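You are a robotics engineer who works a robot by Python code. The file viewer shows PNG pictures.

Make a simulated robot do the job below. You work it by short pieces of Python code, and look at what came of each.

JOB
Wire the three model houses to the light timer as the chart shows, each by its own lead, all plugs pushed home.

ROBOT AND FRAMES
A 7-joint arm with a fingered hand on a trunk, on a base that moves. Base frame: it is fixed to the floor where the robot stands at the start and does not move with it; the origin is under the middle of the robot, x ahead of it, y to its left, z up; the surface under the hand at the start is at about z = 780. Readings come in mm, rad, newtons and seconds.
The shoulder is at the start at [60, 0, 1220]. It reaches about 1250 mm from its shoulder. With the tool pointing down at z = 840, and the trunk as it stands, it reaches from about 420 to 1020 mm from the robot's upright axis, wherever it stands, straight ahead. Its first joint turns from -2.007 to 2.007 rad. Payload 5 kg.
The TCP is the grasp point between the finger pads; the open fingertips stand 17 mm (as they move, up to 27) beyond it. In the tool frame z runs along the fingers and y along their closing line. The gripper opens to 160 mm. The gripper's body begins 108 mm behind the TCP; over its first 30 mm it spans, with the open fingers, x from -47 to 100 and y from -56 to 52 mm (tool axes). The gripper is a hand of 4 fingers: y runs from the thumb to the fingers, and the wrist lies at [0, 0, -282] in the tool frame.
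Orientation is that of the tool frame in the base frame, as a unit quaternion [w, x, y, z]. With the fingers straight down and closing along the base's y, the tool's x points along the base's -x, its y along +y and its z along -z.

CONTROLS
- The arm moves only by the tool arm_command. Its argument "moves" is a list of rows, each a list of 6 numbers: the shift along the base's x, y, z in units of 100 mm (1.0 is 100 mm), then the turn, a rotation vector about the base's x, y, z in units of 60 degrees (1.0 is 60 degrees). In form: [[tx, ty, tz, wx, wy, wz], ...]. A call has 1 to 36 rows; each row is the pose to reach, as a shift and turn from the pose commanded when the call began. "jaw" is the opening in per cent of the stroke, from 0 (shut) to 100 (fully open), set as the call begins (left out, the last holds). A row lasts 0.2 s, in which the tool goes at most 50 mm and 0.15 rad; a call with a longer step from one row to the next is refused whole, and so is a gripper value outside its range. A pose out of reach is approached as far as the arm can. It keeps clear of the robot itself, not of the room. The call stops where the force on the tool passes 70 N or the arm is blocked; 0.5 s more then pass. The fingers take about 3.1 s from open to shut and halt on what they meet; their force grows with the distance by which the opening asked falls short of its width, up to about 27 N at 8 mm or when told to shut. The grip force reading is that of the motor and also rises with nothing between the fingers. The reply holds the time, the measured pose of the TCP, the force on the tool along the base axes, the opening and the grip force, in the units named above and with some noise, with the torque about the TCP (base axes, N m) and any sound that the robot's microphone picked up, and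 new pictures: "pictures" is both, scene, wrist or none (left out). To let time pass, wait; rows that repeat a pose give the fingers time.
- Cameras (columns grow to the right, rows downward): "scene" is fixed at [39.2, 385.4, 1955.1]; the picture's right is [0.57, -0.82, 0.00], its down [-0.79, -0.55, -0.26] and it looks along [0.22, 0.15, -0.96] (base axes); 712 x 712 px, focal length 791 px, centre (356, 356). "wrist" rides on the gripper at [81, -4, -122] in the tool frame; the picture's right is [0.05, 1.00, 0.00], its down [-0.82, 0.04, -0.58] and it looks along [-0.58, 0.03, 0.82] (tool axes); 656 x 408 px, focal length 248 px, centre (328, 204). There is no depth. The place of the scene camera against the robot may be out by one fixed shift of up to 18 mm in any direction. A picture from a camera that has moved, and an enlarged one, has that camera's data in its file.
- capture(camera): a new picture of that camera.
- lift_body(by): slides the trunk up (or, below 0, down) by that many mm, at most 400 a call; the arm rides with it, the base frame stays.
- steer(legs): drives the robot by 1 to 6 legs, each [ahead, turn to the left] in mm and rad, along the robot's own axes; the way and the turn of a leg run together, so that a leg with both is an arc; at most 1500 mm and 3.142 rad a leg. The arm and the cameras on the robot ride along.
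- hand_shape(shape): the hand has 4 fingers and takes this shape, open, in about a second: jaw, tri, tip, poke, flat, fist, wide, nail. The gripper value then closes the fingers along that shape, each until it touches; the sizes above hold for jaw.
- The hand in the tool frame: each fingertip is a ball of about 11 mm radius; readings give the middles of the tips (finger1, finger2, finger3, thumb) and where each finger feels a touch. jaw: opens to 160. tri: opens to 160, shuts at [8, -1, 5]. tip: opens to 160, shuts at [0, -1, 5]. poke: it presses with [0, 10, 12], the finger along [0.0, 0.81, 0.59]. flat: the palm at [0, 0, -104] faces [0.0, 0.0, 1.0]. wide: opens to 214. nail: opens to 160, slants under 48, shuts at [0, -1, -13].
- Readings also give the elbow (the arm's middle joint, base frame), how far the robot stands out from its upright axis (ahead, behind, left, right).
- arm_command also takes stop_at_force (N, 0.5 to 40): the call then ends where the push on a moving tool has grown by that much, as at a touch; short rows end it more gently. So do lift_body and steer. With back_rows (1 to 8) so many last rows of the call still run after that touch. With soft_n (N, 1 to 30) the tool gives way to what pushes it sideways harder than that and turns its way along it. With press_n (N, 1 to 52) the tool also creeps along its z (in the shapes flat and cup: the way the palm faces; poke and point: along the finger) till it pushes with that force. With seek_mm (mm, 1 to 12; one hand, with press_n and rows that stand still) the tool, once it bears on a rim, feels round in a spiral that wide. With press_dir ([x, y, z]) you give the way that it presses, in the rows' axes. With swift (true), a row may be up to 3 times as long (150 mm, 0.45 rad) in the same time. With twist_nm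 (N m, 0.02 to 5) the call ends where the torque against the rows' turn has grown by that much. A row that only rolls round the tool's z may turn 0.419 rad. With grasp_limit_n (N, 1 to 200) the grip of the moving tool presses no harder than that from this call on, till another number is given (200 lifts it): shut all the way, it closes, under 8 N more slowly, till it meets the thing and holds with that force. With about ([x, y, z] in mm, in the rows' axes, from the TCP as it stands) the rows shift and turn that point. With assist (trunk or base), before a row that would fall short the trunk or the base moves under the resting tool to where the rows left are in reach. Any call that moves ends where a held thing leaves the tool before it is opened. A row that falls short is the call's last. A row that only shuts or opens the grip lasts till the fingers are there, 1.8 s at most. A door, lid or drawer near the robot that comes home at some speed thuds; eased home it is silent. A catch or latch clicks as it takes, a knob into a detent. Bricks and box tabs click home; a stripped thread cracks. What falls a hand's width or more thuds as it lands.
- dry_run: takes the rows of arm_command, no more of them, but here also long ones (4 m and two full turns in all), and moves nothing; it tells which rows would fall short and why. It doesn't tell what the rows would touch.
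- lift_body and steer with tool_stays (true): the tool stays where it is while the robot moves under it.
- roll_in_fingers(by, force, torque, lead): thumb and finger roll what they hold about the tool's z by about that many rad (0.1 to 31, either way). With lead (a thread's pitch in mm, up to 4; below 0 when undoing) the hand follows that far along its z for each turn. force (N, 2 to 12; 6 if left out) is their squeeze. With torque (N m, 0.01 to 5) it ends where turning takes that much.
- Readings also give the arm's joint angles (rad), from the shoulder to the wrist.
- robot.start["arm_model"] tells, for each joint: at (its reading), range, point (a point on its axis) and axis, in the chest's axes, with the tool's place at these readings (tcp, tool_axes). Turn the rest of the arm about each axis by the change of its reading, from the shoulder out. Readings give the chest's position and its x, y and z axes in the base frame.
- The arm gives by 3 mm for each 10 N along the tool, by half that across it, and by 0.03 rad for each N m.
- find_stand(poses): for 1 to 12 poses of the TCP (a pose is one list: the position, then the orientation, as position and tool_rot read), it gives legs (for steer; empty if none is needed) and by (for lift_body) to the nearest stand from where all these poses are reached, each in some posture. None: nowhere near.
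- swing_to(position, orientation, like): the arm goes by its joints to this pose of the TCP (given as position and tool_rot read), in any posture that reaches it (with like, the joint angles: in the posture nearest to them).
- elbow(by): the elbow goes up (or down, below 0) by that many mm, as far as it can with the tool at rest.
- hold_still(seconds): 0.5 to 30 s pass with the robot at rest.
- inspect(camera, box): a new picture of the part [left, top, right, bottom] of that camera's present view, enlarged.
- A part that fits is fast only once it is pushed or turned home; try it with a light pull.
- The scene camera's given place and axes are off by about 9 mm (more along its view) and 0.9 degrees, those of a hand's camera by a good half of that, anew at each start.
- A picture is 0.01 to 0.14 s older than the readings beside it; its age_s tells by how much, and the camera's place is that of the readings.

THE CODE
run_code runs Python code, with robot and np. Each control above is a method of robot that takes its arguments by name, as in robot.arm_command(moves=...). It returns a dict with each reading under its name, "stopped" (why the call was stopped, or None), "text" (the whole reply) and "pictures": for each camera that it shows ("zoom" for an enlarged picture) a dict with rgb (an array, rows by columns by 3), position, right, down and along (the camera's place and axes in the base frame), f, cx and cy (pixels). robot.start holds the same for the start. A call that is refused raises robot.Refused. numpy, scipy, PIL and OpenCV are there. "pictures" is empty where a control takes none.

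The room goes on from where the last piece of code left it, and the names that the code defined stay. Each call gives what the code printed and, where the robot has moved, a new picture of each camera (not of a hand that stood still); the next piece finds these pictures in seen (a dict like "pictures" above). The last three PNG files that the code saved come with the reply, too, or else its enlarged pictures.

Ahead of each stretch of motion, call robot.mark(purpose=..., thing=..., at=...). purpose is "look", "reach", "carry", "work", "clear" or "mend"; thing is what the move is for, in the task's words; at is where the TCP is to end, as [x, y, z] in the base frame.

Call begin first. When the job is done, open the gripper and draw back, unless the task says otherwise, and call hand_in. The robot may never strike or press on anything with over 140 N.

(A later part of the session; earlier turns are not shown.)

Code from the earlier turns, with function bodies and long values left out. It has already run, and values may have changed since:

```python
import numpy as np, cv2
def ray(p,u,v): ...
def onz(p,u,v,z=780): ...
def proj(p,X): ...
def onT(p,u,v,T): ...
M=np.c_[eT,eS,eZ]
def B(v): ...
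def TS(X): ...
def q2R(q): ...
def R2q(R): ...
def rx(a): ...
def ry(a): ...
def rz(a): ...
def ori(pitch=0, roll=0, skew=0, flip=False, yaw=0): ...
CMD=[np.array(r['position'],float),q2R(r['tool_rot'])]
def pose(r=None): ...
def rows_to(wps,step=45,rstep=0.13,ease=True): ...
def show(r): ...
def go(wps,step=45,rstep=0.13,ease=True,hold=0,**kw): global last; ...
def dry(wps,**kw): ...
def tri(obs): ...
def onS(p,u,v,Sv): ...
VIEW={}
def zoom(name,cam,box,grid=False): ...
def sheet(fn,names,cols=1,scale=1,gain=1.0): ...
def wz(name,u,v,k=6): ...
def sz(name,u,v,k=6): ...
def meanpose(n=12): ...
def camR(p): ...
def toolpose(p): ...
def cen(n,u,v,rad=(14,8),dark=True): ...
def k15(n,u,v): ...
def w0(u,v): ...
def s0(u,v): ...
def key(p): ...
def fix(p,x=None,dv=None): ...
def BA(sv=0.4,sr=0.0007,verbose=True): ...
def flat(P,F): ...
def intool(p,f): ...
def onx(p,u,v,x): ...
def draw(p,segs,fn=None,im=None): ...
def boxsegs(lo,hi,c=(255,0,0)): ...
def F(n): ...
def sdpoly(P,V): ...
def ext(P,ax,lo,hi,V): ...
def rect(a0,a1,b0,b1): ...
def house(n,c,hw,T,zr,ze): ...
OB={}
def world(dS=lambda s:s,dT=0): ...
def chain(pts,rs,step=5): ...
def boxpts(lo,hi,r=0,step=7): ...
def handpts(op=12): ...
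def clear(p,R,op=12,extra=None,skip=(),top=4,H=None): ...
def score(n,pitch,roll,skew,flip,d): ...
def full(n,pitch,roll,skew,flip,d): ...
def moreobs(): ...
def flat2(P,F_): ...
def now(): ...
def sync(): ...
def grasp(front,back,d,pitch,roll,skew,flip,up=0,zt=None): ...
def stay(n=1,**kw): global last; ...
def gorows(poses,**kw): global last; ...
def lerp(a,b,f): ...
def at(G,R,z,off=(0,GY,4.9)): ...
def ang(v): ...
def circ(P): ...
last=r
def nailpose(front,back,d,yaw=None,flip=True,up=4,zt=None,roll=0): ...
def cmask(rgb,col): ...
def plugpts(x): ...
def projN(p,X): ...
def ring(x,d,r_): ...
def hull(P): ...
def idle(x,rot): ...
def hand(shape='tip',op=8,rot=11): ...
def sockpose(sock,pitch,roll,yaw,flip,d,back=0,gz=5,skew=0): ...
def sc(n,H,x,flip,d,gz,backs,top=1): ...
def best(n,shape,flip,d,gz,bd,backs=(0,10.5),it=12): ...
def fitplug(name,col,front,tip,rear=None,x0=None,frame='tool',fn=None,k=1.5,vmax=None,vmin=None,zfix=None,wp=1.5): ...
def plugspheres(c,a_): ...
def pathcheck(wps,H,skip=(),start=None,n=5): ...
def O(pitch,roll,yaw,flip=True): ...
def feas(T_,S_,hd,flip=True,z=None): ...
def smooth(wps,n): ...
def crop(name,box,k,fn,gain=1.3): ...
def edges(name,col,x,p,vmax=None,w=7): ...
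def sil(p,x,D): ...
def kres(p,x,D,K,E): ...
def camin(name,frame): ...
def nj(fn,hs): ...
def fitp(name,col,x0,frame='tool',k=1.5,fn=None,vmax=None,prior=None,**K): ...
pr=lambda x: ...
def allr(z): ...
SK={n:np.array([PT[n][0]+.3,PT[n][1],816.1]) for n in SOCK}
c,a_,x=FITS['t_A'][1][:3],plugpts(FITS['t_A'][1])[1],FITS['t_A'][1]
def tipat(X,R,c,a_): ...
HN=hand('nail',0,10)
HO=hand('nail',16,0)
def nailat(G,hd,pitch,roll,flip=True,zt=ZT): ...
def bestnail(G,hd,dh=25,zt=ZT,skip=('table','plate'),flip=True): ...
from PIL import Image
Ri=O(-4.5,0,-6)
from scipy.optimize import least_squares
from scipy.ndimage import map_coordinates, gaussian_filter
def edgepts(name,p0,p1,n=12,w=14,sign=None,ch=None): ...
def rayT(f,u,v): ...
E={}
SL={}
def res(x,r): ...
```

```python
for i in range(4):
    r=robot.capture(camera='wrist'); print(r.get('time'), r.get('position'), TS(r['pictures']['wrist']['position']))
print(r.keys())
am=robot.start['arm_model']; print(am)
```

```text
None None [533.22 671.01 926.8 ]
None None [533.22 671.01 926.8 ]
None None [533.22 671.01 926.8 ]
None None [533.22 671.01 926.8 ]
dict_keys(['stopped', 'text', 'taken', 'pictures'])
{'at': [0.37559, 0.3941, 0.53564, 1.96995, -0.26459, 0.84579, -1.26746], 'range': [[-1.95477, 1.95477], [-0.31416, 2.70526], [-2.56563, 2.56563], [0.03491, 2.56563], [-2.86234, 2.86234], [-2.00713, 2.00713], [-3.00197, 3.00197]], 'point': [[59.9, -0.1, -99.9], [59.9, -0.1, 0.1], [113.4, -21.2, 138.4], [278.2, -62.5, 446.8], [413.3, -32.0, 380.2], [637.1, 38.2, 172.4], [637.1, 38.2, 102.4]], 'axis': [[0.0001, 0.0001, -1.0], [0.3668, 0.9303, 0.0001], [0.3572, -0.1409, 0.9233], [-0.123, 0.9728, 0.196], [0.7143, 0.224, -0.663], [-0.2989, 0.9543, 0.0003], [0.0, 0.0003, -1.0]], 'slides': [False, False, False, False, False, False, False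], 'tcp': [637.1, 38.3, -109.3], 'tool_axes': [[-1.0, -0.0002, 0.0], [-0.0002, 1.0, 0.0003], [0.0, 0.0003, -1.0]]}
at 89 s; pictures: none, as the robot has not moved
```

```python
for (pi,ro,ya) in [(-4.5,0,-6),(-5.6,0,-3.6),(-4.5,0,-4.5),(-3,0,-6),(-5.6,3,-3.6),(-5.6,6,-3.6),(-3,3,-5)]:
    R_=O(pi,ro,ya); 
    p0=tipat(SK['flicker']+[0,0,0],R_,c,a_);p1=tipat(SK['flicker']+[9.1,0,0],R_,c,a_)
    print((pi,ro,ya),np.degrees(R_@a_)[1:], clear(p0[0],R_,H=HO if False else HN,top=3), clear(p1[0],R_,H=HN,top=4))
```

```text
(-4.5, 0, -6) [-2.48  0.97] [(-0.0, 'plug', 'timer'), (8.7, 'f1', 'timer'), (16.3, 'th', 'bakroof')] [(-9.1, 'plug', 'timer'), (-0.3, 'f1', 'timer'), (7.2, 'th', 'bakroof'), (9.9, 'th', 'bak')]
(-5.6, 0, -3.6) [-0.08 -0.13] [(-0.0, 'plug', 'timer'), (4.6, 'f1', 'timer'), (17.0, 'th', 'bakroof')] [(-9.1, 'plug', 'timer'), (-4.3, 'f1', 'timer'), (8.0, 'th', 'bakroof'), (11.5, 'th', 'bak')]
(-4.5, 0, -4.5) [-0.98  0.97] [(-0.0, 'plug', 'timer'), (6.5, 'f1', 'timer'), (17.6, 'th', 'bakroof')] [(-9.1, 'plug', 'timer'), (-2.4, 'f1', 'timer'), (8.6, 'th', 'bakroof'), (11.5, 'th', 'bak')]
(-3, 0, -6) [-2.48  2.47] [(-0.0, 'plug', 'timer'), (9.6, 'f1', 'timer'), (18.3, 'th', 'bakroof')] [(-9.1, 'plug', 'timer'), (0.6, 'f1', 'timer'), (9.2, 'th', 'bakroof'), (11.3, 'th', 'bak')]
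(-5.6, 3, -3.6) [-0.08  0.06] [(-0.0, 'plug', 'timer'), (4.1, 'f1', 'timer'), (15.1, 'f1', 'table')] [(-9.1, 'plug', 'timer'), (-4.8, 'f1', 'timer'), (8.5, 'th', 'bakroof'), (11.7, 'th', 'bak')]
(-5.6, 6, -3.6) [-0.09  0.24] [(-0.0, 'plug', 'timer'), (3.7, 'f1', 'timer'), (9.3, 'f1', 'table')] [(-9.1, 'plug', 'timer'), (-5.3, 'f1', 'timer'), (9.1, 'th', 'bakroof'), (9.3, 'f1', 'table')]
(-3, 3, -5) [-1.61  2.65] [(-0.0, 'plug', 'timer'), (7.9, 'f1', 'timer'), (13.3, 'f3', 'plate')] [(-9.1, 'plug', 'timer'), (-1.1, 'f1', 'timer'), (10.5, 'th', 'bakroof'), (12.6, 'th', 'bak')]
at 89 s; pictures: none, as the robot has not moved
```

```python
def cmdT():
    return TS(CMD[0]).copy()
def timerloc(tag):
    # camera place from the timer's left and front silhouette, picture taken now
    wz(tag,260,150,3)
    f=F(tag); o=TS(f['position']); r_=3.0; out={}
    for e in 'LF':
        if e=='L': pts=[[505,707.6,849.4],[525,707.6,849.4]]; 
        else: pts=[[495.8,695,849.3],[495.8,660,849.3]]
        P=edgepts(tag,proj(f,B(pts[0])),proj(f,B(pts[1])),w=14,ch=[0,0,1] if e=='L' else None)
        sl=[]
        for u,v in P:
            _,d=rayT(f,u,v); sl.append((d[1] if e!='F' else d[0])/-d[2])
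        m=np.median(sl)
        if e=='L': h=(708.24-r_)+r_*np.hypot(1,m)-m*(o[2]-(850.13-r_)); out['dS']=h-o[1]
        else: h=(495.17+r_)-r_*np.hypot(1,m)-m*(o[2]-(850.13-r_)); out['dT']=h-o[0]
        out['sd'+e]=np.std(sl)
    p,R_=TS(f['tp']),now()[1]
    p2=p+[out['dT'],out['dS'],0]
    print({k:round(float(v),4) for k,v in out.items()},'tcp',p2,'tip',p2+R_@(c+9.1*a_),'(port 495.2, 679.4, 816.1)')
    return p2
robot.mark(purpose='work',thing='red plug into timer port FLICKER',at=list(B(tipat(SK['flicker']+[9,0,0],Ri,c,a_)[0])))
p=cmdT()+[3.5,2.1,1.2]
r=go([(p,Ri)],step=2)
timerloc('h2')
```

```text
t 90.5 TS [445.86 677.8  813.4 ] F [-0.28 -0.75 -0.3 ] tq [0.0, 0.03, 0.01] open 0.0 ff 4.1 stop None
    {'fingertips': [[29.6, 104.3, -1.4], [0.3, 8.1, -11.7], [-29.5, 104.1, -1.1], [0.1, -13.1, -14.0]], 'touch': [None, [2.1, 0.0, -5.2], None, [4.2, -4.2, -5.2]], 'joint angles': [-1.539, 1.122, -0.243, 1.293, 0.412, 0.81, 2.442], 'elbow': [83.8, 469.3, 1396.9], "joints allow a turn about the tool's z of": [0.698, -6.283]}
{'dS': -0.0807, 'sdL': 0.0042, 'dT': -0.754, 'sdF': 0.0018} tcp [445.15 679.42 813.16] tip [490.58 679.89 816.75] (port 495.2, 679.4, 816.1)
at 90 s; pictures: scene, wrist, 260_zoom.png
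```

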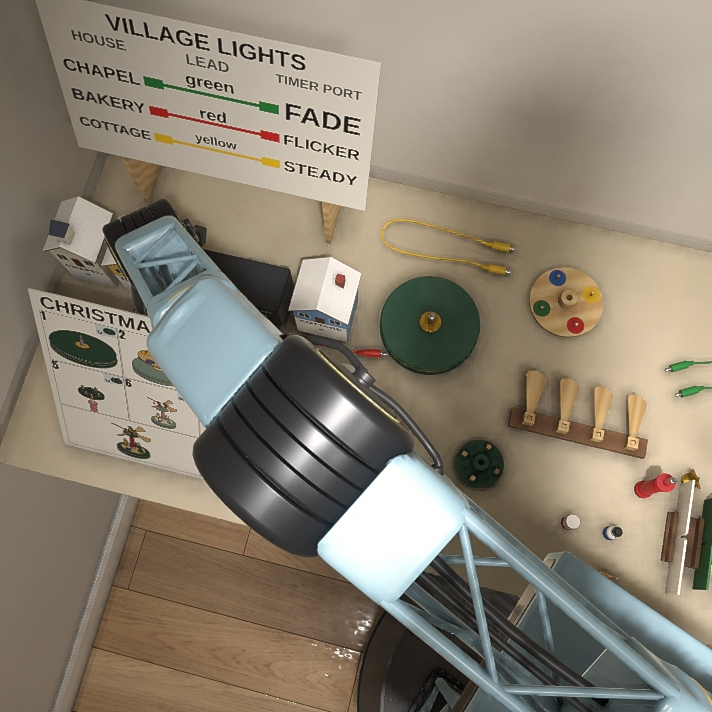

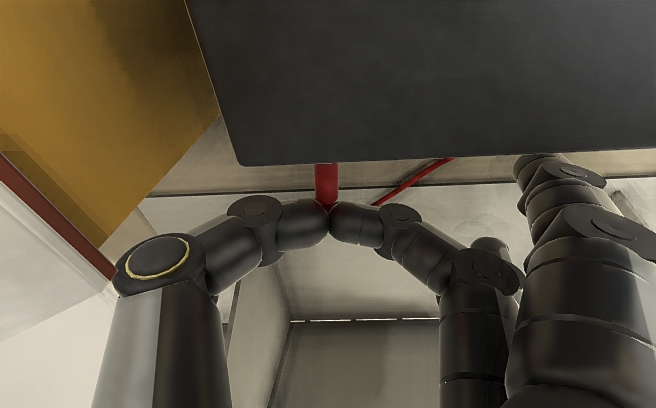

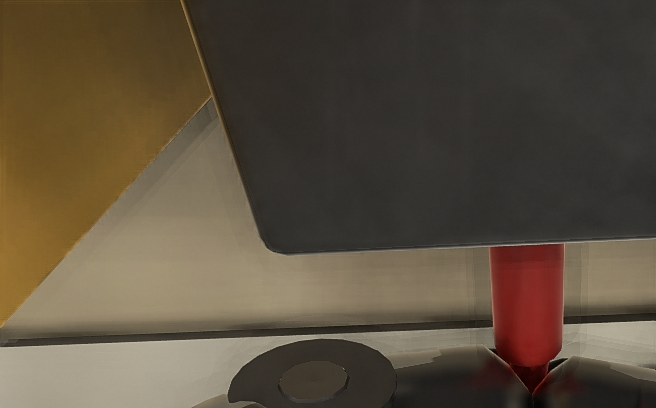

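```python
p0=cmdT(); print(p0)
rows=[(p0+[i*1.0,-0.4*min(1,i/2),-0.5*min(1,i/2)],Ri) for i in range(1,11)]
r=gorows(rows,stop_at_force=2)
print(cmdT())
timerloc('h3'); wz('h3p',329,171,4.6)
```

```text
[445.39 680.76 813.7 ]
t 92.1 TS [451.14 676.23 810.9 ] F [ 0.05  0.41 -0.7 ] tq [-0.02, 0.07, 0.0] open 0.0 ff 5.4 stop stopped in row 6: the force on the tool changed by as much as was asked; the commanded pose now lies on the row's line, as far along as the tool got
    {'fingertips': [[30.0, 102.7, 0.9], [0.3, 8.1, -11.7], [-30.7, 102.2, 0.5], [0.1, -13.1, -14.0]], 'touch': [None, [2.2, 0.8, -4.8], None, [5.0, -4.4, -3.8]], 'joint angles': [-1.534, 1.127, -0.243, 1.286, 0.412, 0.813, 2.438], 'elbow': [84.6, 466.1, 1397.5], "joints allow a turn about the tool's z of": [0.698, -6.283], 'stopped in row 6': "the force on the tool changed by as much as was asked; the commanded pose now lies on the row's line, as far along as the tool got"}
[451.14 676.23 810.9 ]
{'dS': -0.0811, 'sdL': 0.0004, 'dT': -0.8756, 'sdF': 0.0015} tcp [450.15 678.49 813.06] tip [495.58 679.03 816.6 ] (port 495.2, 679.4, 816.1)
at 92 s; pictures: scene, wrist, 264_zoom.png, 266_zoom.png
```

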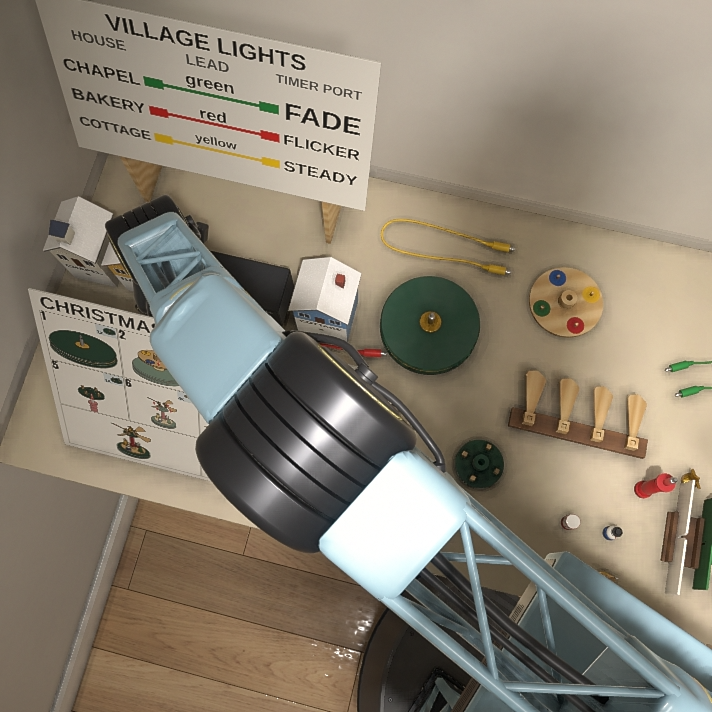

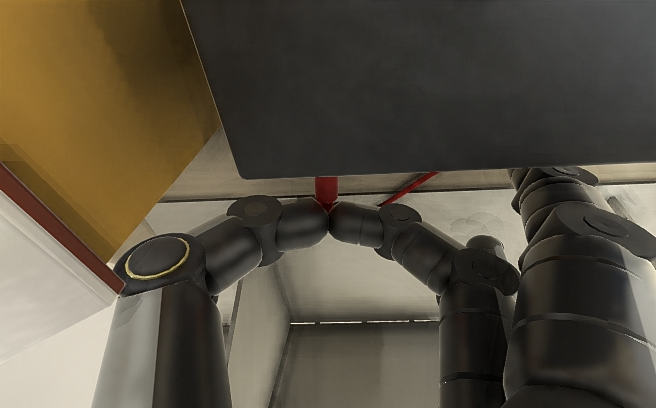

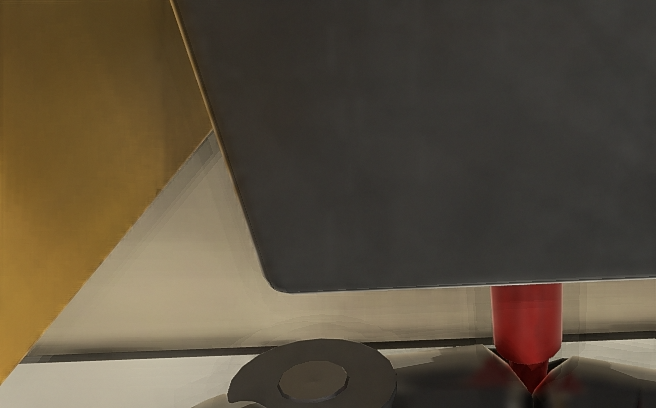

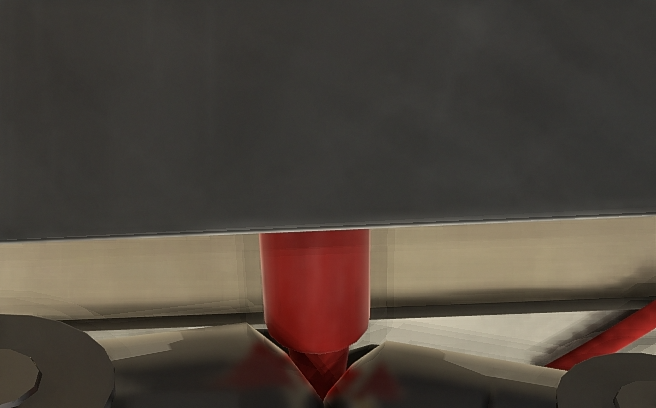

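```python
CMD[1]=M@Ri if np.allclose(M@Ri,CMD[1],atol=0.05) else CMD[1]
print(CMD[1], M)
for n in ['h1','h3p']:
    L=edgepts(n,(262,245),(265,320),n=6,ch=[0,1,0],w=10);R_=edgepts(n,(371,245),(370,320),n=6,ch=[0,1,0],w=10)
    print(L[:,0],R_[:,0],(L[:,0]+R_[:,0])/2,R_[:,0]-L[:,0])
ims=[np.clip(VIEW[n]['rgb'][220:408,220:420].astype(float)*1.8,0,255).astype(np.uint8) for n in ['h1','h3p']]
Image.fromarray(np.hstack(ims)).resize((1400,658),Image.LANCZOS).save('o.png')
print(last['text'])
```

```text
[[ 0.96  0.25 -0.08]
 [ 0.25 -0.97 -0.02]
 [-0.08 -0.   -1.  ]] [[ 0.94 -0.35  0.  ]
 [ 0.35  0.94  0.  ]
 [ 0.    0.    1.  ]]
[262.5  263.6  261.45 262.55 265.65 265.5 ] [370.5  369.3  371.6  369.65 369.45 369.5 ] [316.5  316.45 316.53 316.1  317.55 317.5 ] [108.   105.7  110.15 107.1  103.8  104.  ]
[261.5  262.6  263.45 264.55 265.65 266.5 ] [368.5 368.3 367.6 367.4 370.7 367.5] [315.   315.45 315.53 315.97 318.17 317.  ] [107.   105.7  104.15 102.85 105.05 101.  ]
time: 92.1
position: [182.3, 792.2, 810.9]
tool_rot: [0.003, 0.991, 0.13, -0.042]
wrist_force: [-0.1, 0.4, -0.7]
torque: [-0.04, 0.06, 0.0]
opening: 0.0
finger_force: 5.4
shape: nail
fingertips: [[30.0, 102.7, 0.9], [0.3, 8.1, -11.7], [-30.7, 102.2, 0.5], [0.1, -13.1, -14.0]]
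touch: [-, [2.2, 0.8, -4.8], -, [5.0, -4.4, -3.8]]
joint angles: [-1.534, 1.127, -0.243, 1.286, 0.412, 0.813, 2.438]
elbow: [84.6, 466.1, 1397.5]
joints allow a turn about the tool's z of: [0.698, -6.283]
trunk travel left (down, up): [-575.0, 415.0]
robot x, y, heading: [-1.4, 1.1, 0.004]
stands out: [310.0, 310.0, 878.0, 350.0]
chest position: [0.4, -0.1, 1220.8]
chest axes: [[1.0, -0.0001, 0.0], [0.0001, 1.0, -0.0005], [0.0, 0.0005, 1.0]]
stopped in row 6: the force on the tool changed by as much as was asked; the commanded pose now lies on the row's line, as far along as the tool got
at 92 s; pictures: o.png
```

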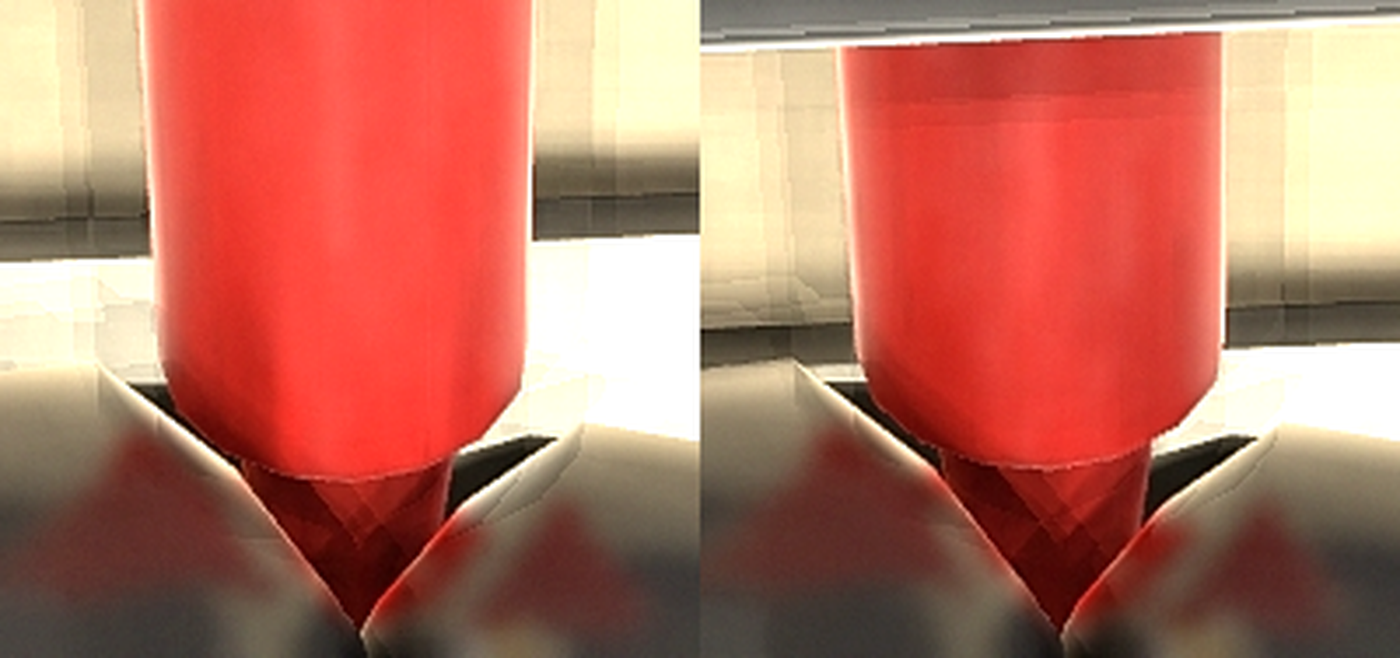

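```python
def redw(n,vs,u0=(245,285),u1=(350,390)):
    im=VIEW[n]['rgb'].astype(float)
    out=[]
    for v in vs:
        row=im[v-4:v+5].mean(0); g=row[:,1]
        # green channel: dark on the plug, light on the ground
        res_=[]
        for (a,b),sg in ((u0,-1),(u1,1)):
            gg=gaussian_filter(g,0.8); d=np.gradient(gg)*sg; i=a+np.argmax(d[a:b])
            y0,y1,y2=d[i-1:i+2]; res_.append(i+0.5*(y0-y2)/(y0-2*y1+y2))
        out.append([v,res_[0],res_[1],np.mean(res_),res_[1]-res_[0]])
    return np.array(out)
for n in ['t_A','h1','h3p']:
    print(n); print(redw(n,[240,250,260,270,300,310,325]))
```

```text
t_A
[[240.   260.   370.76 315.38 110.76]
 [250.   260.74 370.77 315.75 110.03]
 [260.   261.21 370.84 316.02 109.63]
 [270.   261.8  370.57 316.19 108.77]
 [300.   263.65 369.71 316.68 106.06]
 [310.   264.18 368.12 316.15 103.94]
 [325.   265.94 383.41 324.67 117.48]]
h1
[[240.   262.4  370.72 316.56 108.31]
 [250.   262.99 370.26 316.63 107.27]
 [260.   263.54 369.86 316.7  106.32]
 [270.   264.36 369.41 316.89 105.06]
 [300.   264.49 369.88 317.18 105.39]
 [310.   265.65 369.95 317.8  104.3 ]
 [325.   266.56 368.95 317.75 102.38]]
h3p
[[240.   260.92 368.21 314.57 107.29]
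 [250.   261.54 368.13 314.83 106.59]
 [260.   262.31 368.02 315.17 105.71]
 [270.   262.97 367.96 315.46 104.98]
 [300.   265.2  367.55 316.38 102.36]
 [310.   266.02 367.28 316.65 101.26]
 [325.   266.71 367.52 317.12 100.81]]
at 92 s; pictures: none, as the robot has not moved
```

```python
p0=cmdT()
r=gorows([(p0+[d,0,0],Ri) for d in (0.7,1.4,2,2,2,2,2)])
timerloc('h4'); wz('h4p',329,171,4.6)
print(redw('h4p',[270,280,300,310,325]))
ims=[np.clip(VIEW[n]['rgb'][220:408,220:420].astype(float)*1.8,0,255).astype(np.uint8) for n in ['h3p','h4p']]
Image.fromarray(np.hstack(ims)).resize((1400,658),Image.LANCZOS).save('o.png')
```

```text
t 93.8 TS [451.56 675.64 812.4 ] F [-2.47 -0.03 -0.7 ] tq [-0.04, -0.02, -0.01] open 0.0 ff 8.9 stop None
    {'mean force': [-2.55, -0.46, -0.52], 'fingertips': [[30.8, 96.1, 4.4], [0.3, 8.1, -11.7], [-30.6, 95.0, 3.2], [0.1, -13.1, -14.0]], 'touch': [None, [1.9, 0.0, -3.7], None, [5.2, -3.6, -5.6]], 'joint angles': [-1.532, 1.127, -0.243, 1.285, 0.412, 0.813, 2.436], 'elbow': [88.1, 467.4, 1393.8], "joints allow a turn about the tool's z of": [0.698, -6.283]}
{'dS': 0.0312, 'sdL': 0.0011, 'dT': -0.0191, 'sdF': 0.0016} tcp [450.56 678.25 812.33] tip [496.   678.71 815.83] (port 495.2, 679.4, 816.1)
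[[270.   262.27 367.8  315.03 105.52]
 [280.   263.04 367.78 315.41 104.74]
 [300.   264.79 367.64 316.21 102.86]
 [310.   265.63 367.45 316.54 101.82]
 [325.   266.89 367.06 316.98 100.16]]
at 94 s; pictures: scene, wrist, o.png
```

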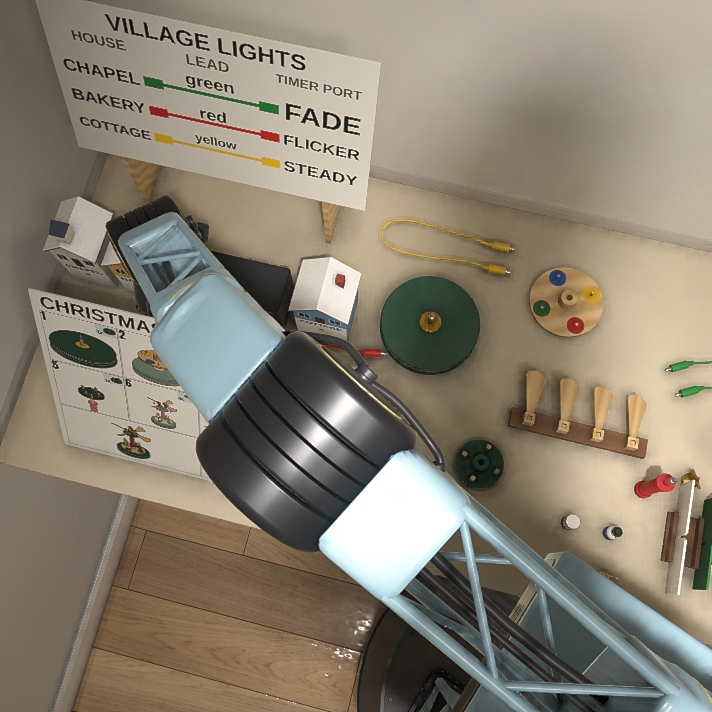

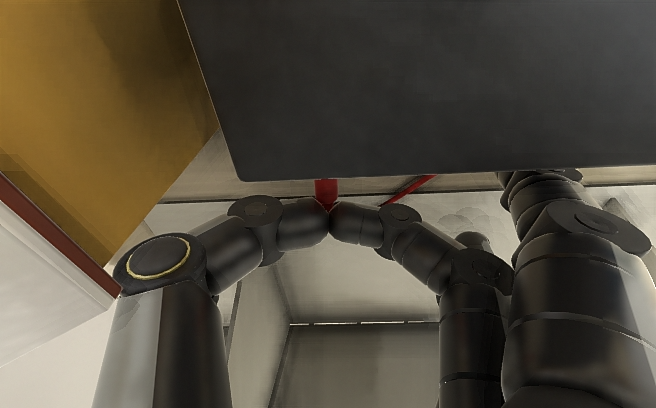

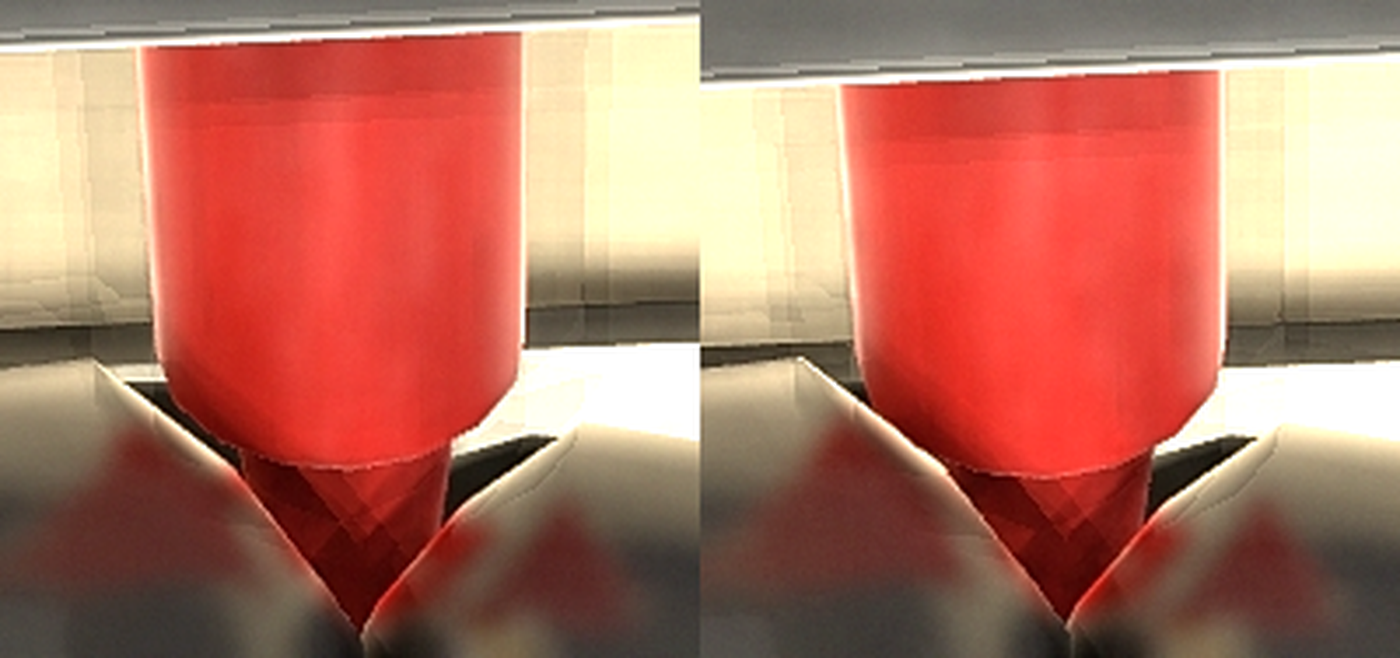

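```python
TD=list(M@np.array([1.,0,0]))
p0=cmdT()
r=gorows([(p0+[0,0.08*i,0.35*i],Ri) for i in range(1,11)],press_n=1.5,press_dir=TD)
print(r['text'][-400:]); print(cmdT())
timerloc('h5'); wz('h5p',329,171,4.6)
print(redw('h5p',[290,300,310,325]))
ims=[np.clip(VIEW[n]['rgb'][220:408,220:420].astype(float)*1.8,0,255).astype(np.uint8) for n in ['h4p','h5p']]
Image.fromarray(np.hstack(ims)).resize((1400,658),Image.LANCZOS).save('o.png')
```

```text
t 96.3 TS [450.34 678.35 815.2 ] F [-1.53 -0.38 -0.7 ] tq [-0.03, 0.03, -0.02] open 0.0 ff 4.2 stop None
    {'fingertips': [[29.3, 105.6, 0.1], [0.3, 8.1, -11.7], [-30.4, 104.0, 0.1], [0.1, -13.1, -14.0]], 'touch': [None, [4.2, 1.0, -4.5], None, [4.9, -3.6, -4.2]], 'joint angles': [-1.532, 1.124, -0.243, 1.285, 0.41, 0.82, 2.438], 'elbow': [88.4, 469.5, 1397.9], "joints allow a turn about the tool's z of": [0.698, -6.283]}
, -3.6, -4.2]]
joint angles: [-1.532, 1.124, -0.243, 1.285, 0.41, 0.82, 2.438]
elbow: [88.4, 469.5, 1397.9]
joints allow a turn about the tool's z of: [0.698, -6.283]
trunk travel left (down, up): [-575.0, 415.0]
robot x, y, heading: [-1.4, 1.1, 0.004]
stands out: [310.0, 310.0, 878.0, 350.0]
chest position: [0.3, -0.1, 1220.8]
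chest axes: [[1.0, 0.0, 0.0], [0.0, 1.0, -0.0005], [0.0, 0.0005, 1.0]]
[450.34 678.35 815.2 ]
{'dS': -1.1066, 'sdL': 0.0003, 'dT': 1.9245, 'sdF': 0.0011} tcp [451.61 678.52 817.95] tip [497.05 679.01 821.39] (port 495.2, 679.4, 816.1)
[[290.   268.43 370.53 319.48 102.11]
 [300.   268.98 370.15 319.57 101.17]
 [310.   269.27 370.59 319.93 101.32]
 [325.   270.63 369.13 319.88  98.49]]
at 96 s; pictures: scene, wrist, o.png
```

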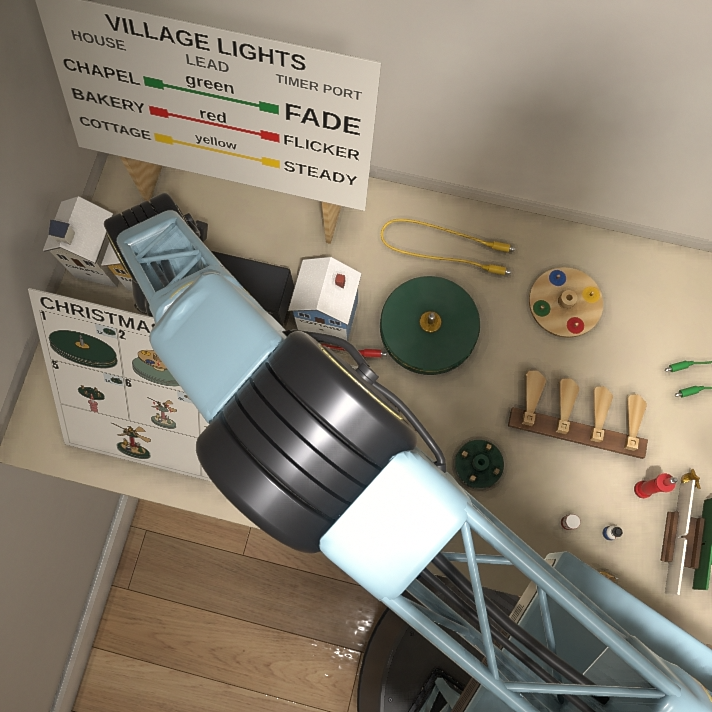

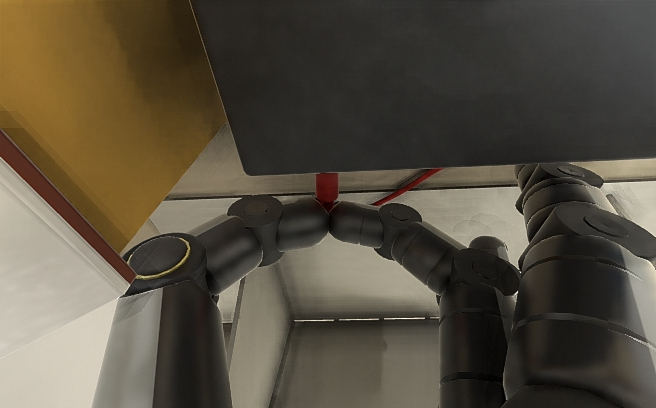

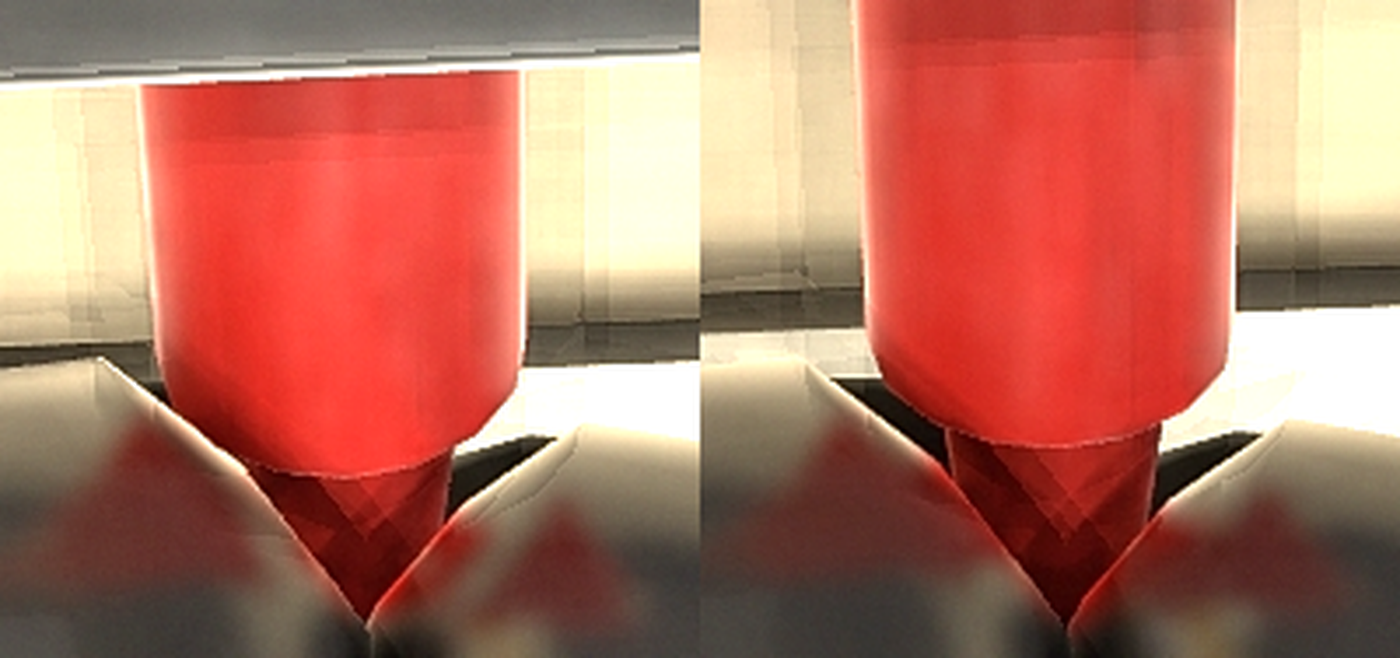

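```python
CMD[1]=M@Ri
p0=cmdT()
r=gorows([(p0+[0,-0.05*i,-0.55*i],Ri) for i in range(1,9)],press_n=2,press_dir=TD)
CMD[1]=M@Ri
timerloc('h6'); wz('h6p',329,171,4.6)
print(redw('h6p',[290,300,310,325]))
def cmp(ns):
    ims=[np.clip(VIEW[n]['rgb'][220:408,220:420].astype(float)*1.8,0,255).astype(np.uint8) for n in ns]
    Image.fromarray(np.hstack(ims)).resize((500*len(ns),470),Image.LANCZOS).save('o.png')
cmp(['h1','h5p','h6p'])
```

```text
t 98.4 TS [451.46 677.07 810.2 ] F [-1.37  0.62  0.  ] tq [0.01, 0.01, -0.01] open 0.0 ff 3.7 stop None
    {'fingertips': [[29.6, 103.2, 0.5], [0.3, 8.1, -11.7], [-30.2, 103.0, 0.6], [0.1, -13.1, -14.0]], 'touch': [None, [2.4, -0.5, -4.9], None, [3.1, -4.3, -5.9]], 'joint angles': [-1.532, 1.129, -0.243, 1.283, 0.41, 0.813, 2.438], 'elbow': [88.7, 469.5, 1391.9], "joints allow a turn about the tool's z of": [0.698, -6.283]}
{'dS': 0.2284, 'sdL': 0.0003, 'dT': -0.8454, 'sdF': 0.0017} tcp [450.68 678.91 811.82] tip [496.12 679.32 815.32] (port 495.2, 679.4, 816.1)
[[290.   265.92 369.79 317.85 103.87]
 [300.   266.64 369.6  318.12 102.96]
 [310.   267.23 369.2  318.21 101.97]
 [325.   250.14 368.05 309.09 117.92]]
at 98 s; pictures: scene, wrist, o.png
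```

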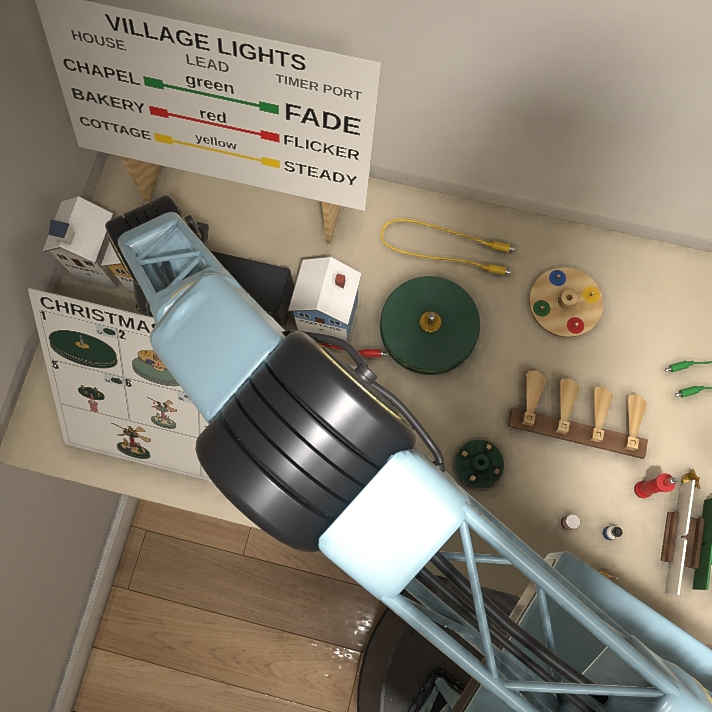

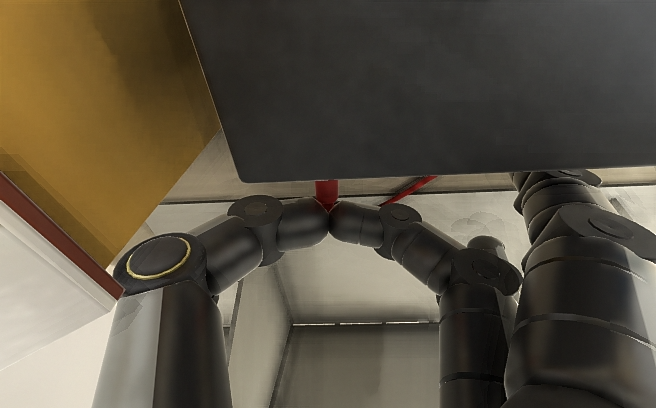

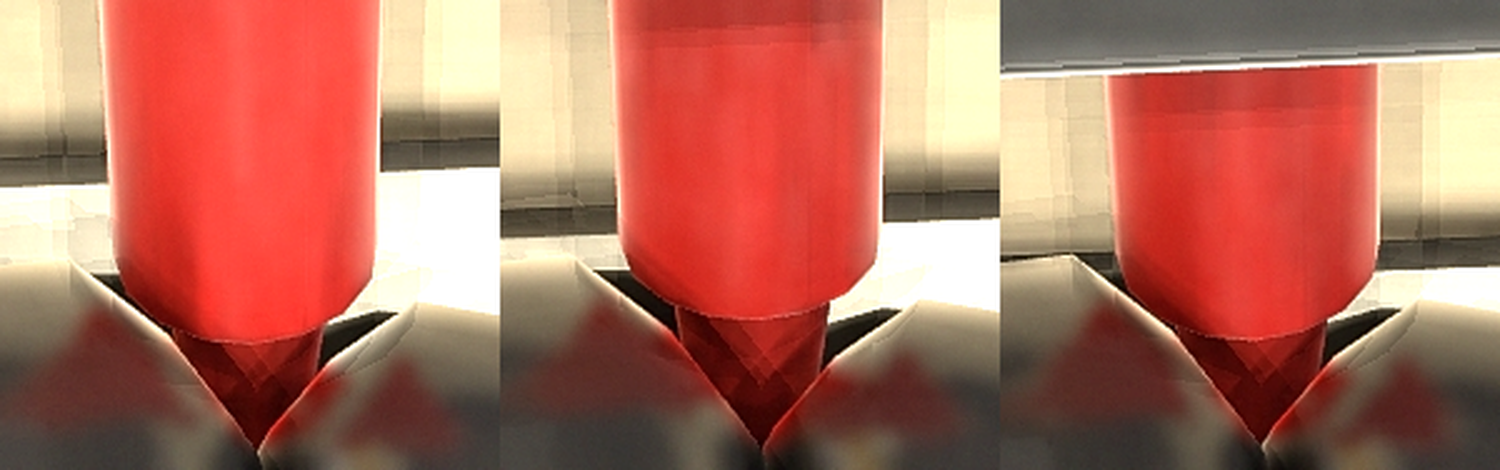

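```python
p0=cmdT()
r=gorows([(p0+[d,0,0],Ri) for d in (0.75,1.5,2.25,3,3,3,3)])
timerloc('h7'); wz('h7p',329,171,4.6)
print(redw('h7p',[290,300,310,325]))
cmp(['h1','h6p','h7p'])
```

```text
t 100.0 TS [453.05 677.86 810.4 ] F [-5.13  0.02 -0.3 ] tq [0.01, -0.03, 0.01] open 0.0 ff 9.4 stop None
    {'mean force': [-4.64, -0.77, -0.35], 'fingertips': [[29.8, 93.5, 4.1], [-0.2, 7.8, -11.7], [-29.1, 95.0, 3.3], [-0.2, -13.1, -13.3]], 'touch': [None, [3.0, 0.9, -3.6], None, [4.1, -3.7, -4.8]], 'joint angles': [-1.531, 1.133, -0.243, 1.276, 0.41, 0.819, 2.436], 'elbow': [90.3, 470.3, 1394.8], "joints allow a turn about the tool's z of": [0.698, -6.283]}
{'dS': 0.4361, 'sdL': 0.0011, 'dT': 1.068, 'sdF': 0.0021} tcp [452.4  679.31 811.62] tip [497.84 679.86 815.13] (port 495.2, 679.4, 816.1)
[[290.   268.14 371.89 320.02 103.75]
 [300.   268.58 371.66 320.12 103.07]
 [310.   269.28 371.15 320.21 101.87]
 [325.   269.82 369.01 319.42  99.19]]
at 100 s; pictures: scene, wrist, o.png
```

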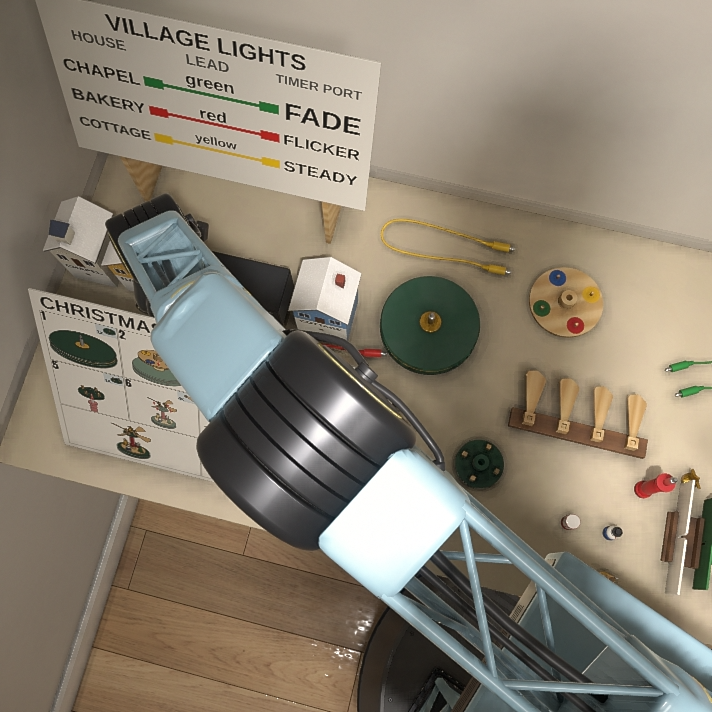

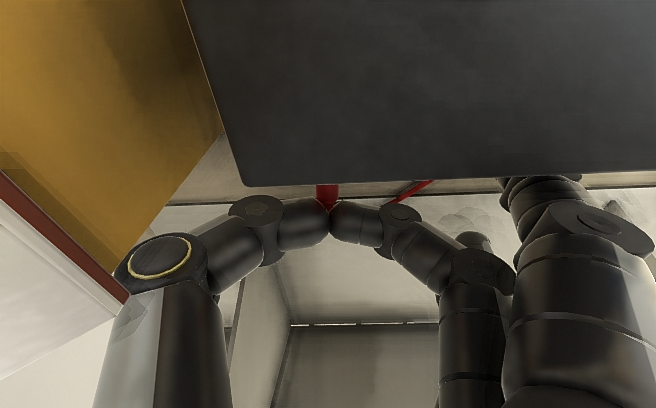

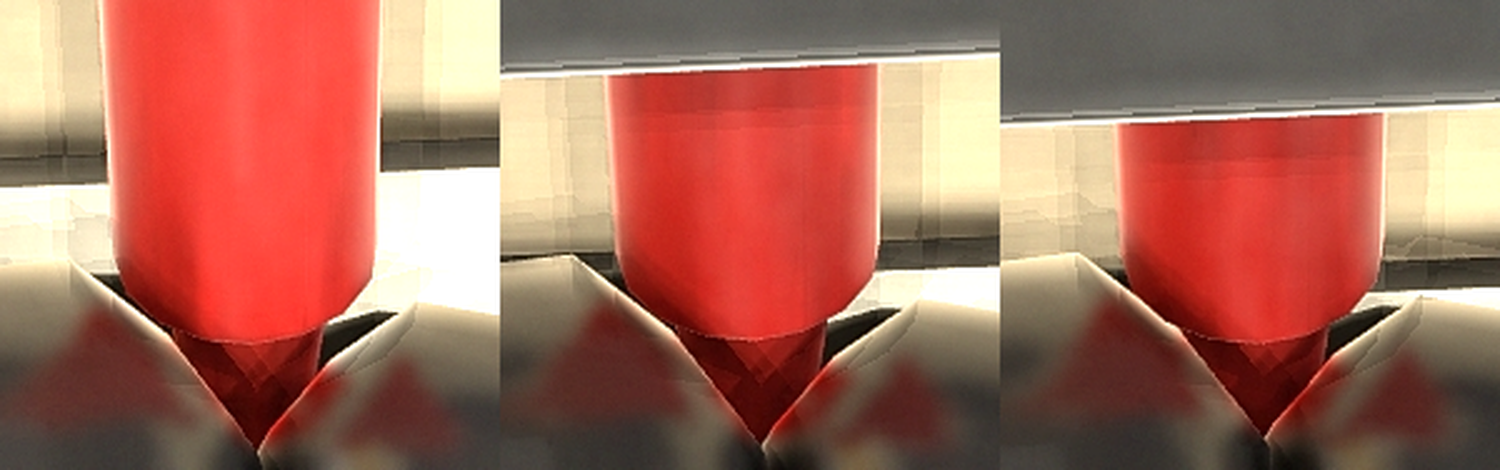

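```python
p0=cmdT()
r=gorows([(p0+[d,0,0],Ri) for d in (0.75,1.5,2.25,3,3,3,3)])
timerloc('h8'); wz('h8p',329,171,4.6)
cmp(['h6p','h7p','h8p'])
```

```text
t 101.5 TS [454.1  678.96 810.2 ] F [-7.38  1.41 -0.2 ] tq [-0.03, -0.04, -0.01] open 0.0 ff 8.8 stop None
    {'mean force': [-7.11, -2.15, -0.21], 'fingertips': [[29.8, 93.5, 4.1], [-0.2, 7.8, -11.7], [-29.1, 95.0, 3.3], [-0.7, -11.5, -13.2]], 'touch': [None, [2.1, 1.0, -3.9], None, [4.0, -3.9, -5.2]], 'joint angles': [-1.527, 1.138, -0.243, 1.267, 0.412, 0.827, 2.44], 'elbow': [91.2, 472.2, 1393.4], "joints allow a turn about the tool's z of": [0.698, -6.283]}
{'dS': 0.8206, 'sdL': 0.0004, 'dT': 1.7817, 'sdF': 0.0243} tcp [457.51 679.93 811.02] tip [502.96 680.2  814.32] (port 495.2, 679.4, 816.1)
at 102 s; pictures: scene, wrist, o.png
```

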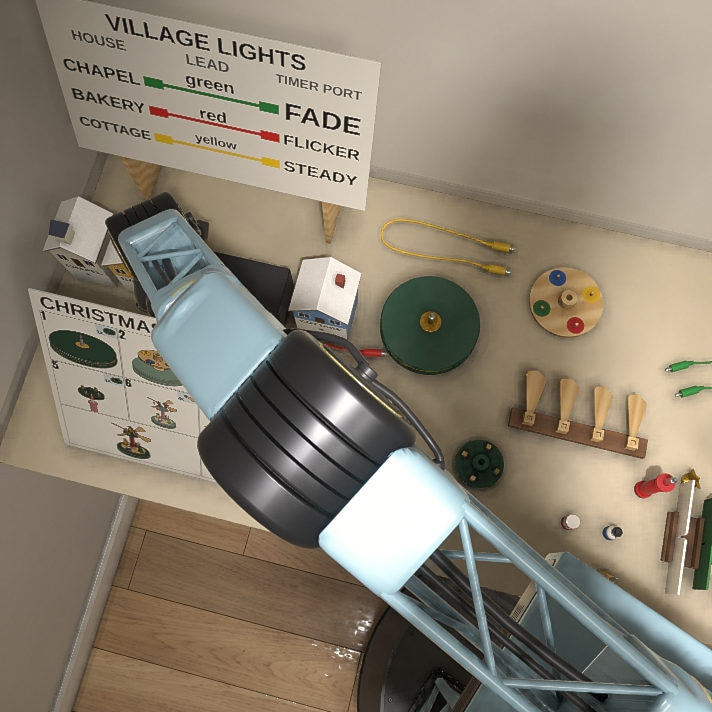

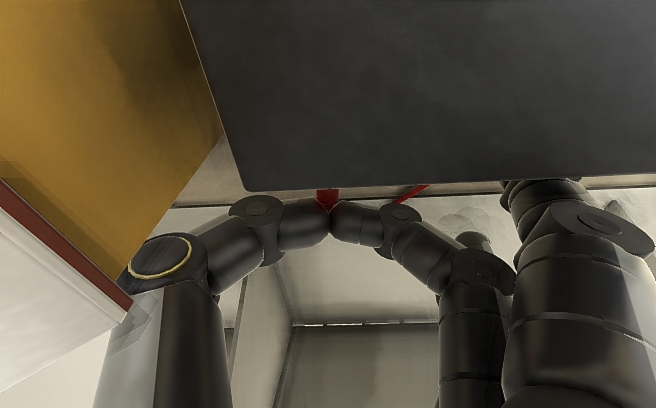

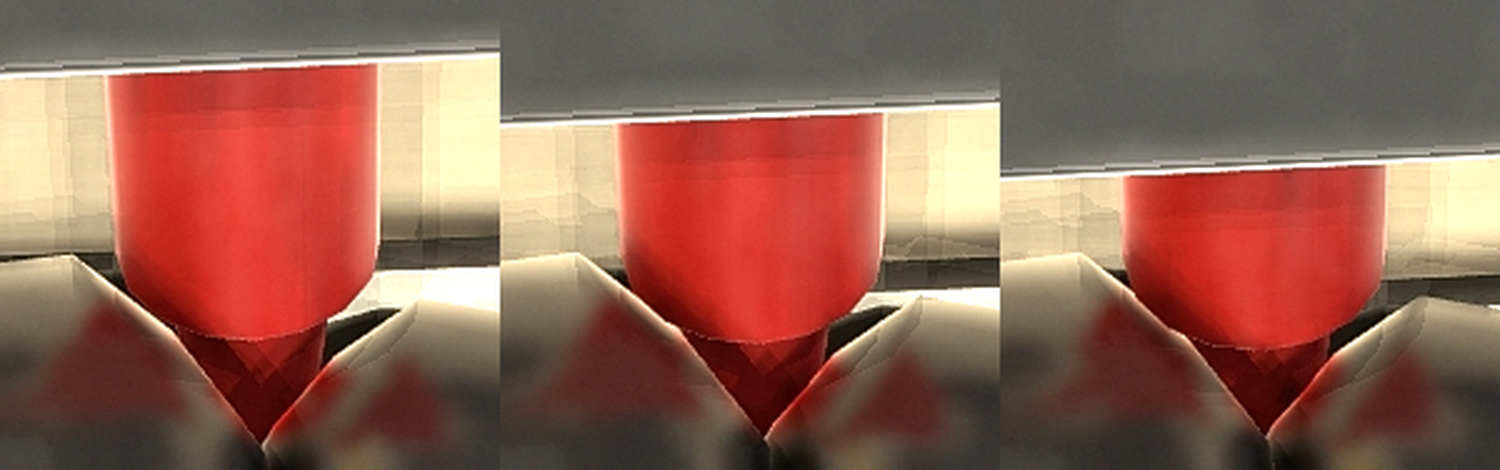

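```python
p0=cmdT()
r=gorows([(p0+[d,0,0],Ri) for d in (0.75,1.5,2.25,3,3,3,3)])
print([l for l in r['text'].split('\n') if 'sound' in l or 'click' in l or 'hear' in l])
wz('h9p',329,171,4.6); wz('h9f',530,180,4)
cmp(['h7p','h8p','h9p']); sheet('o2.png',['h9f'],gain=1.8,scale=1.5)
```

```text
t 103.0 TS [456.82 678.78 810.3 ] F [-10.45   0.64  -0.5 ] tq [-0.01, -0.02, 0.05] open 0.0 ff 9.3 stop None
    {'mean force': [-9.55, -2.96, -0.55], 'fingertips': [[29.8, 93.5, 4.1], [-0.2, 7.8, -11.7], [-29.1, 95.0, 3.3], [0.2, -13.3, -13.1]], 'touch': [None, [2.4, 0.8, -4.2], None, [5.7, -4.0, -3.2]], 'joint angles': [-1.524, 1.14, -0.243, 1.26, 0.412, 0.833, 2.438], 'elbow': [94.1, 470.6, 1390.7], "joints allow a turn about the tool's z of": [0.698, -6.283]}
[]
at 103 s; pictures: scene, wrist, o.png, o2.png
```

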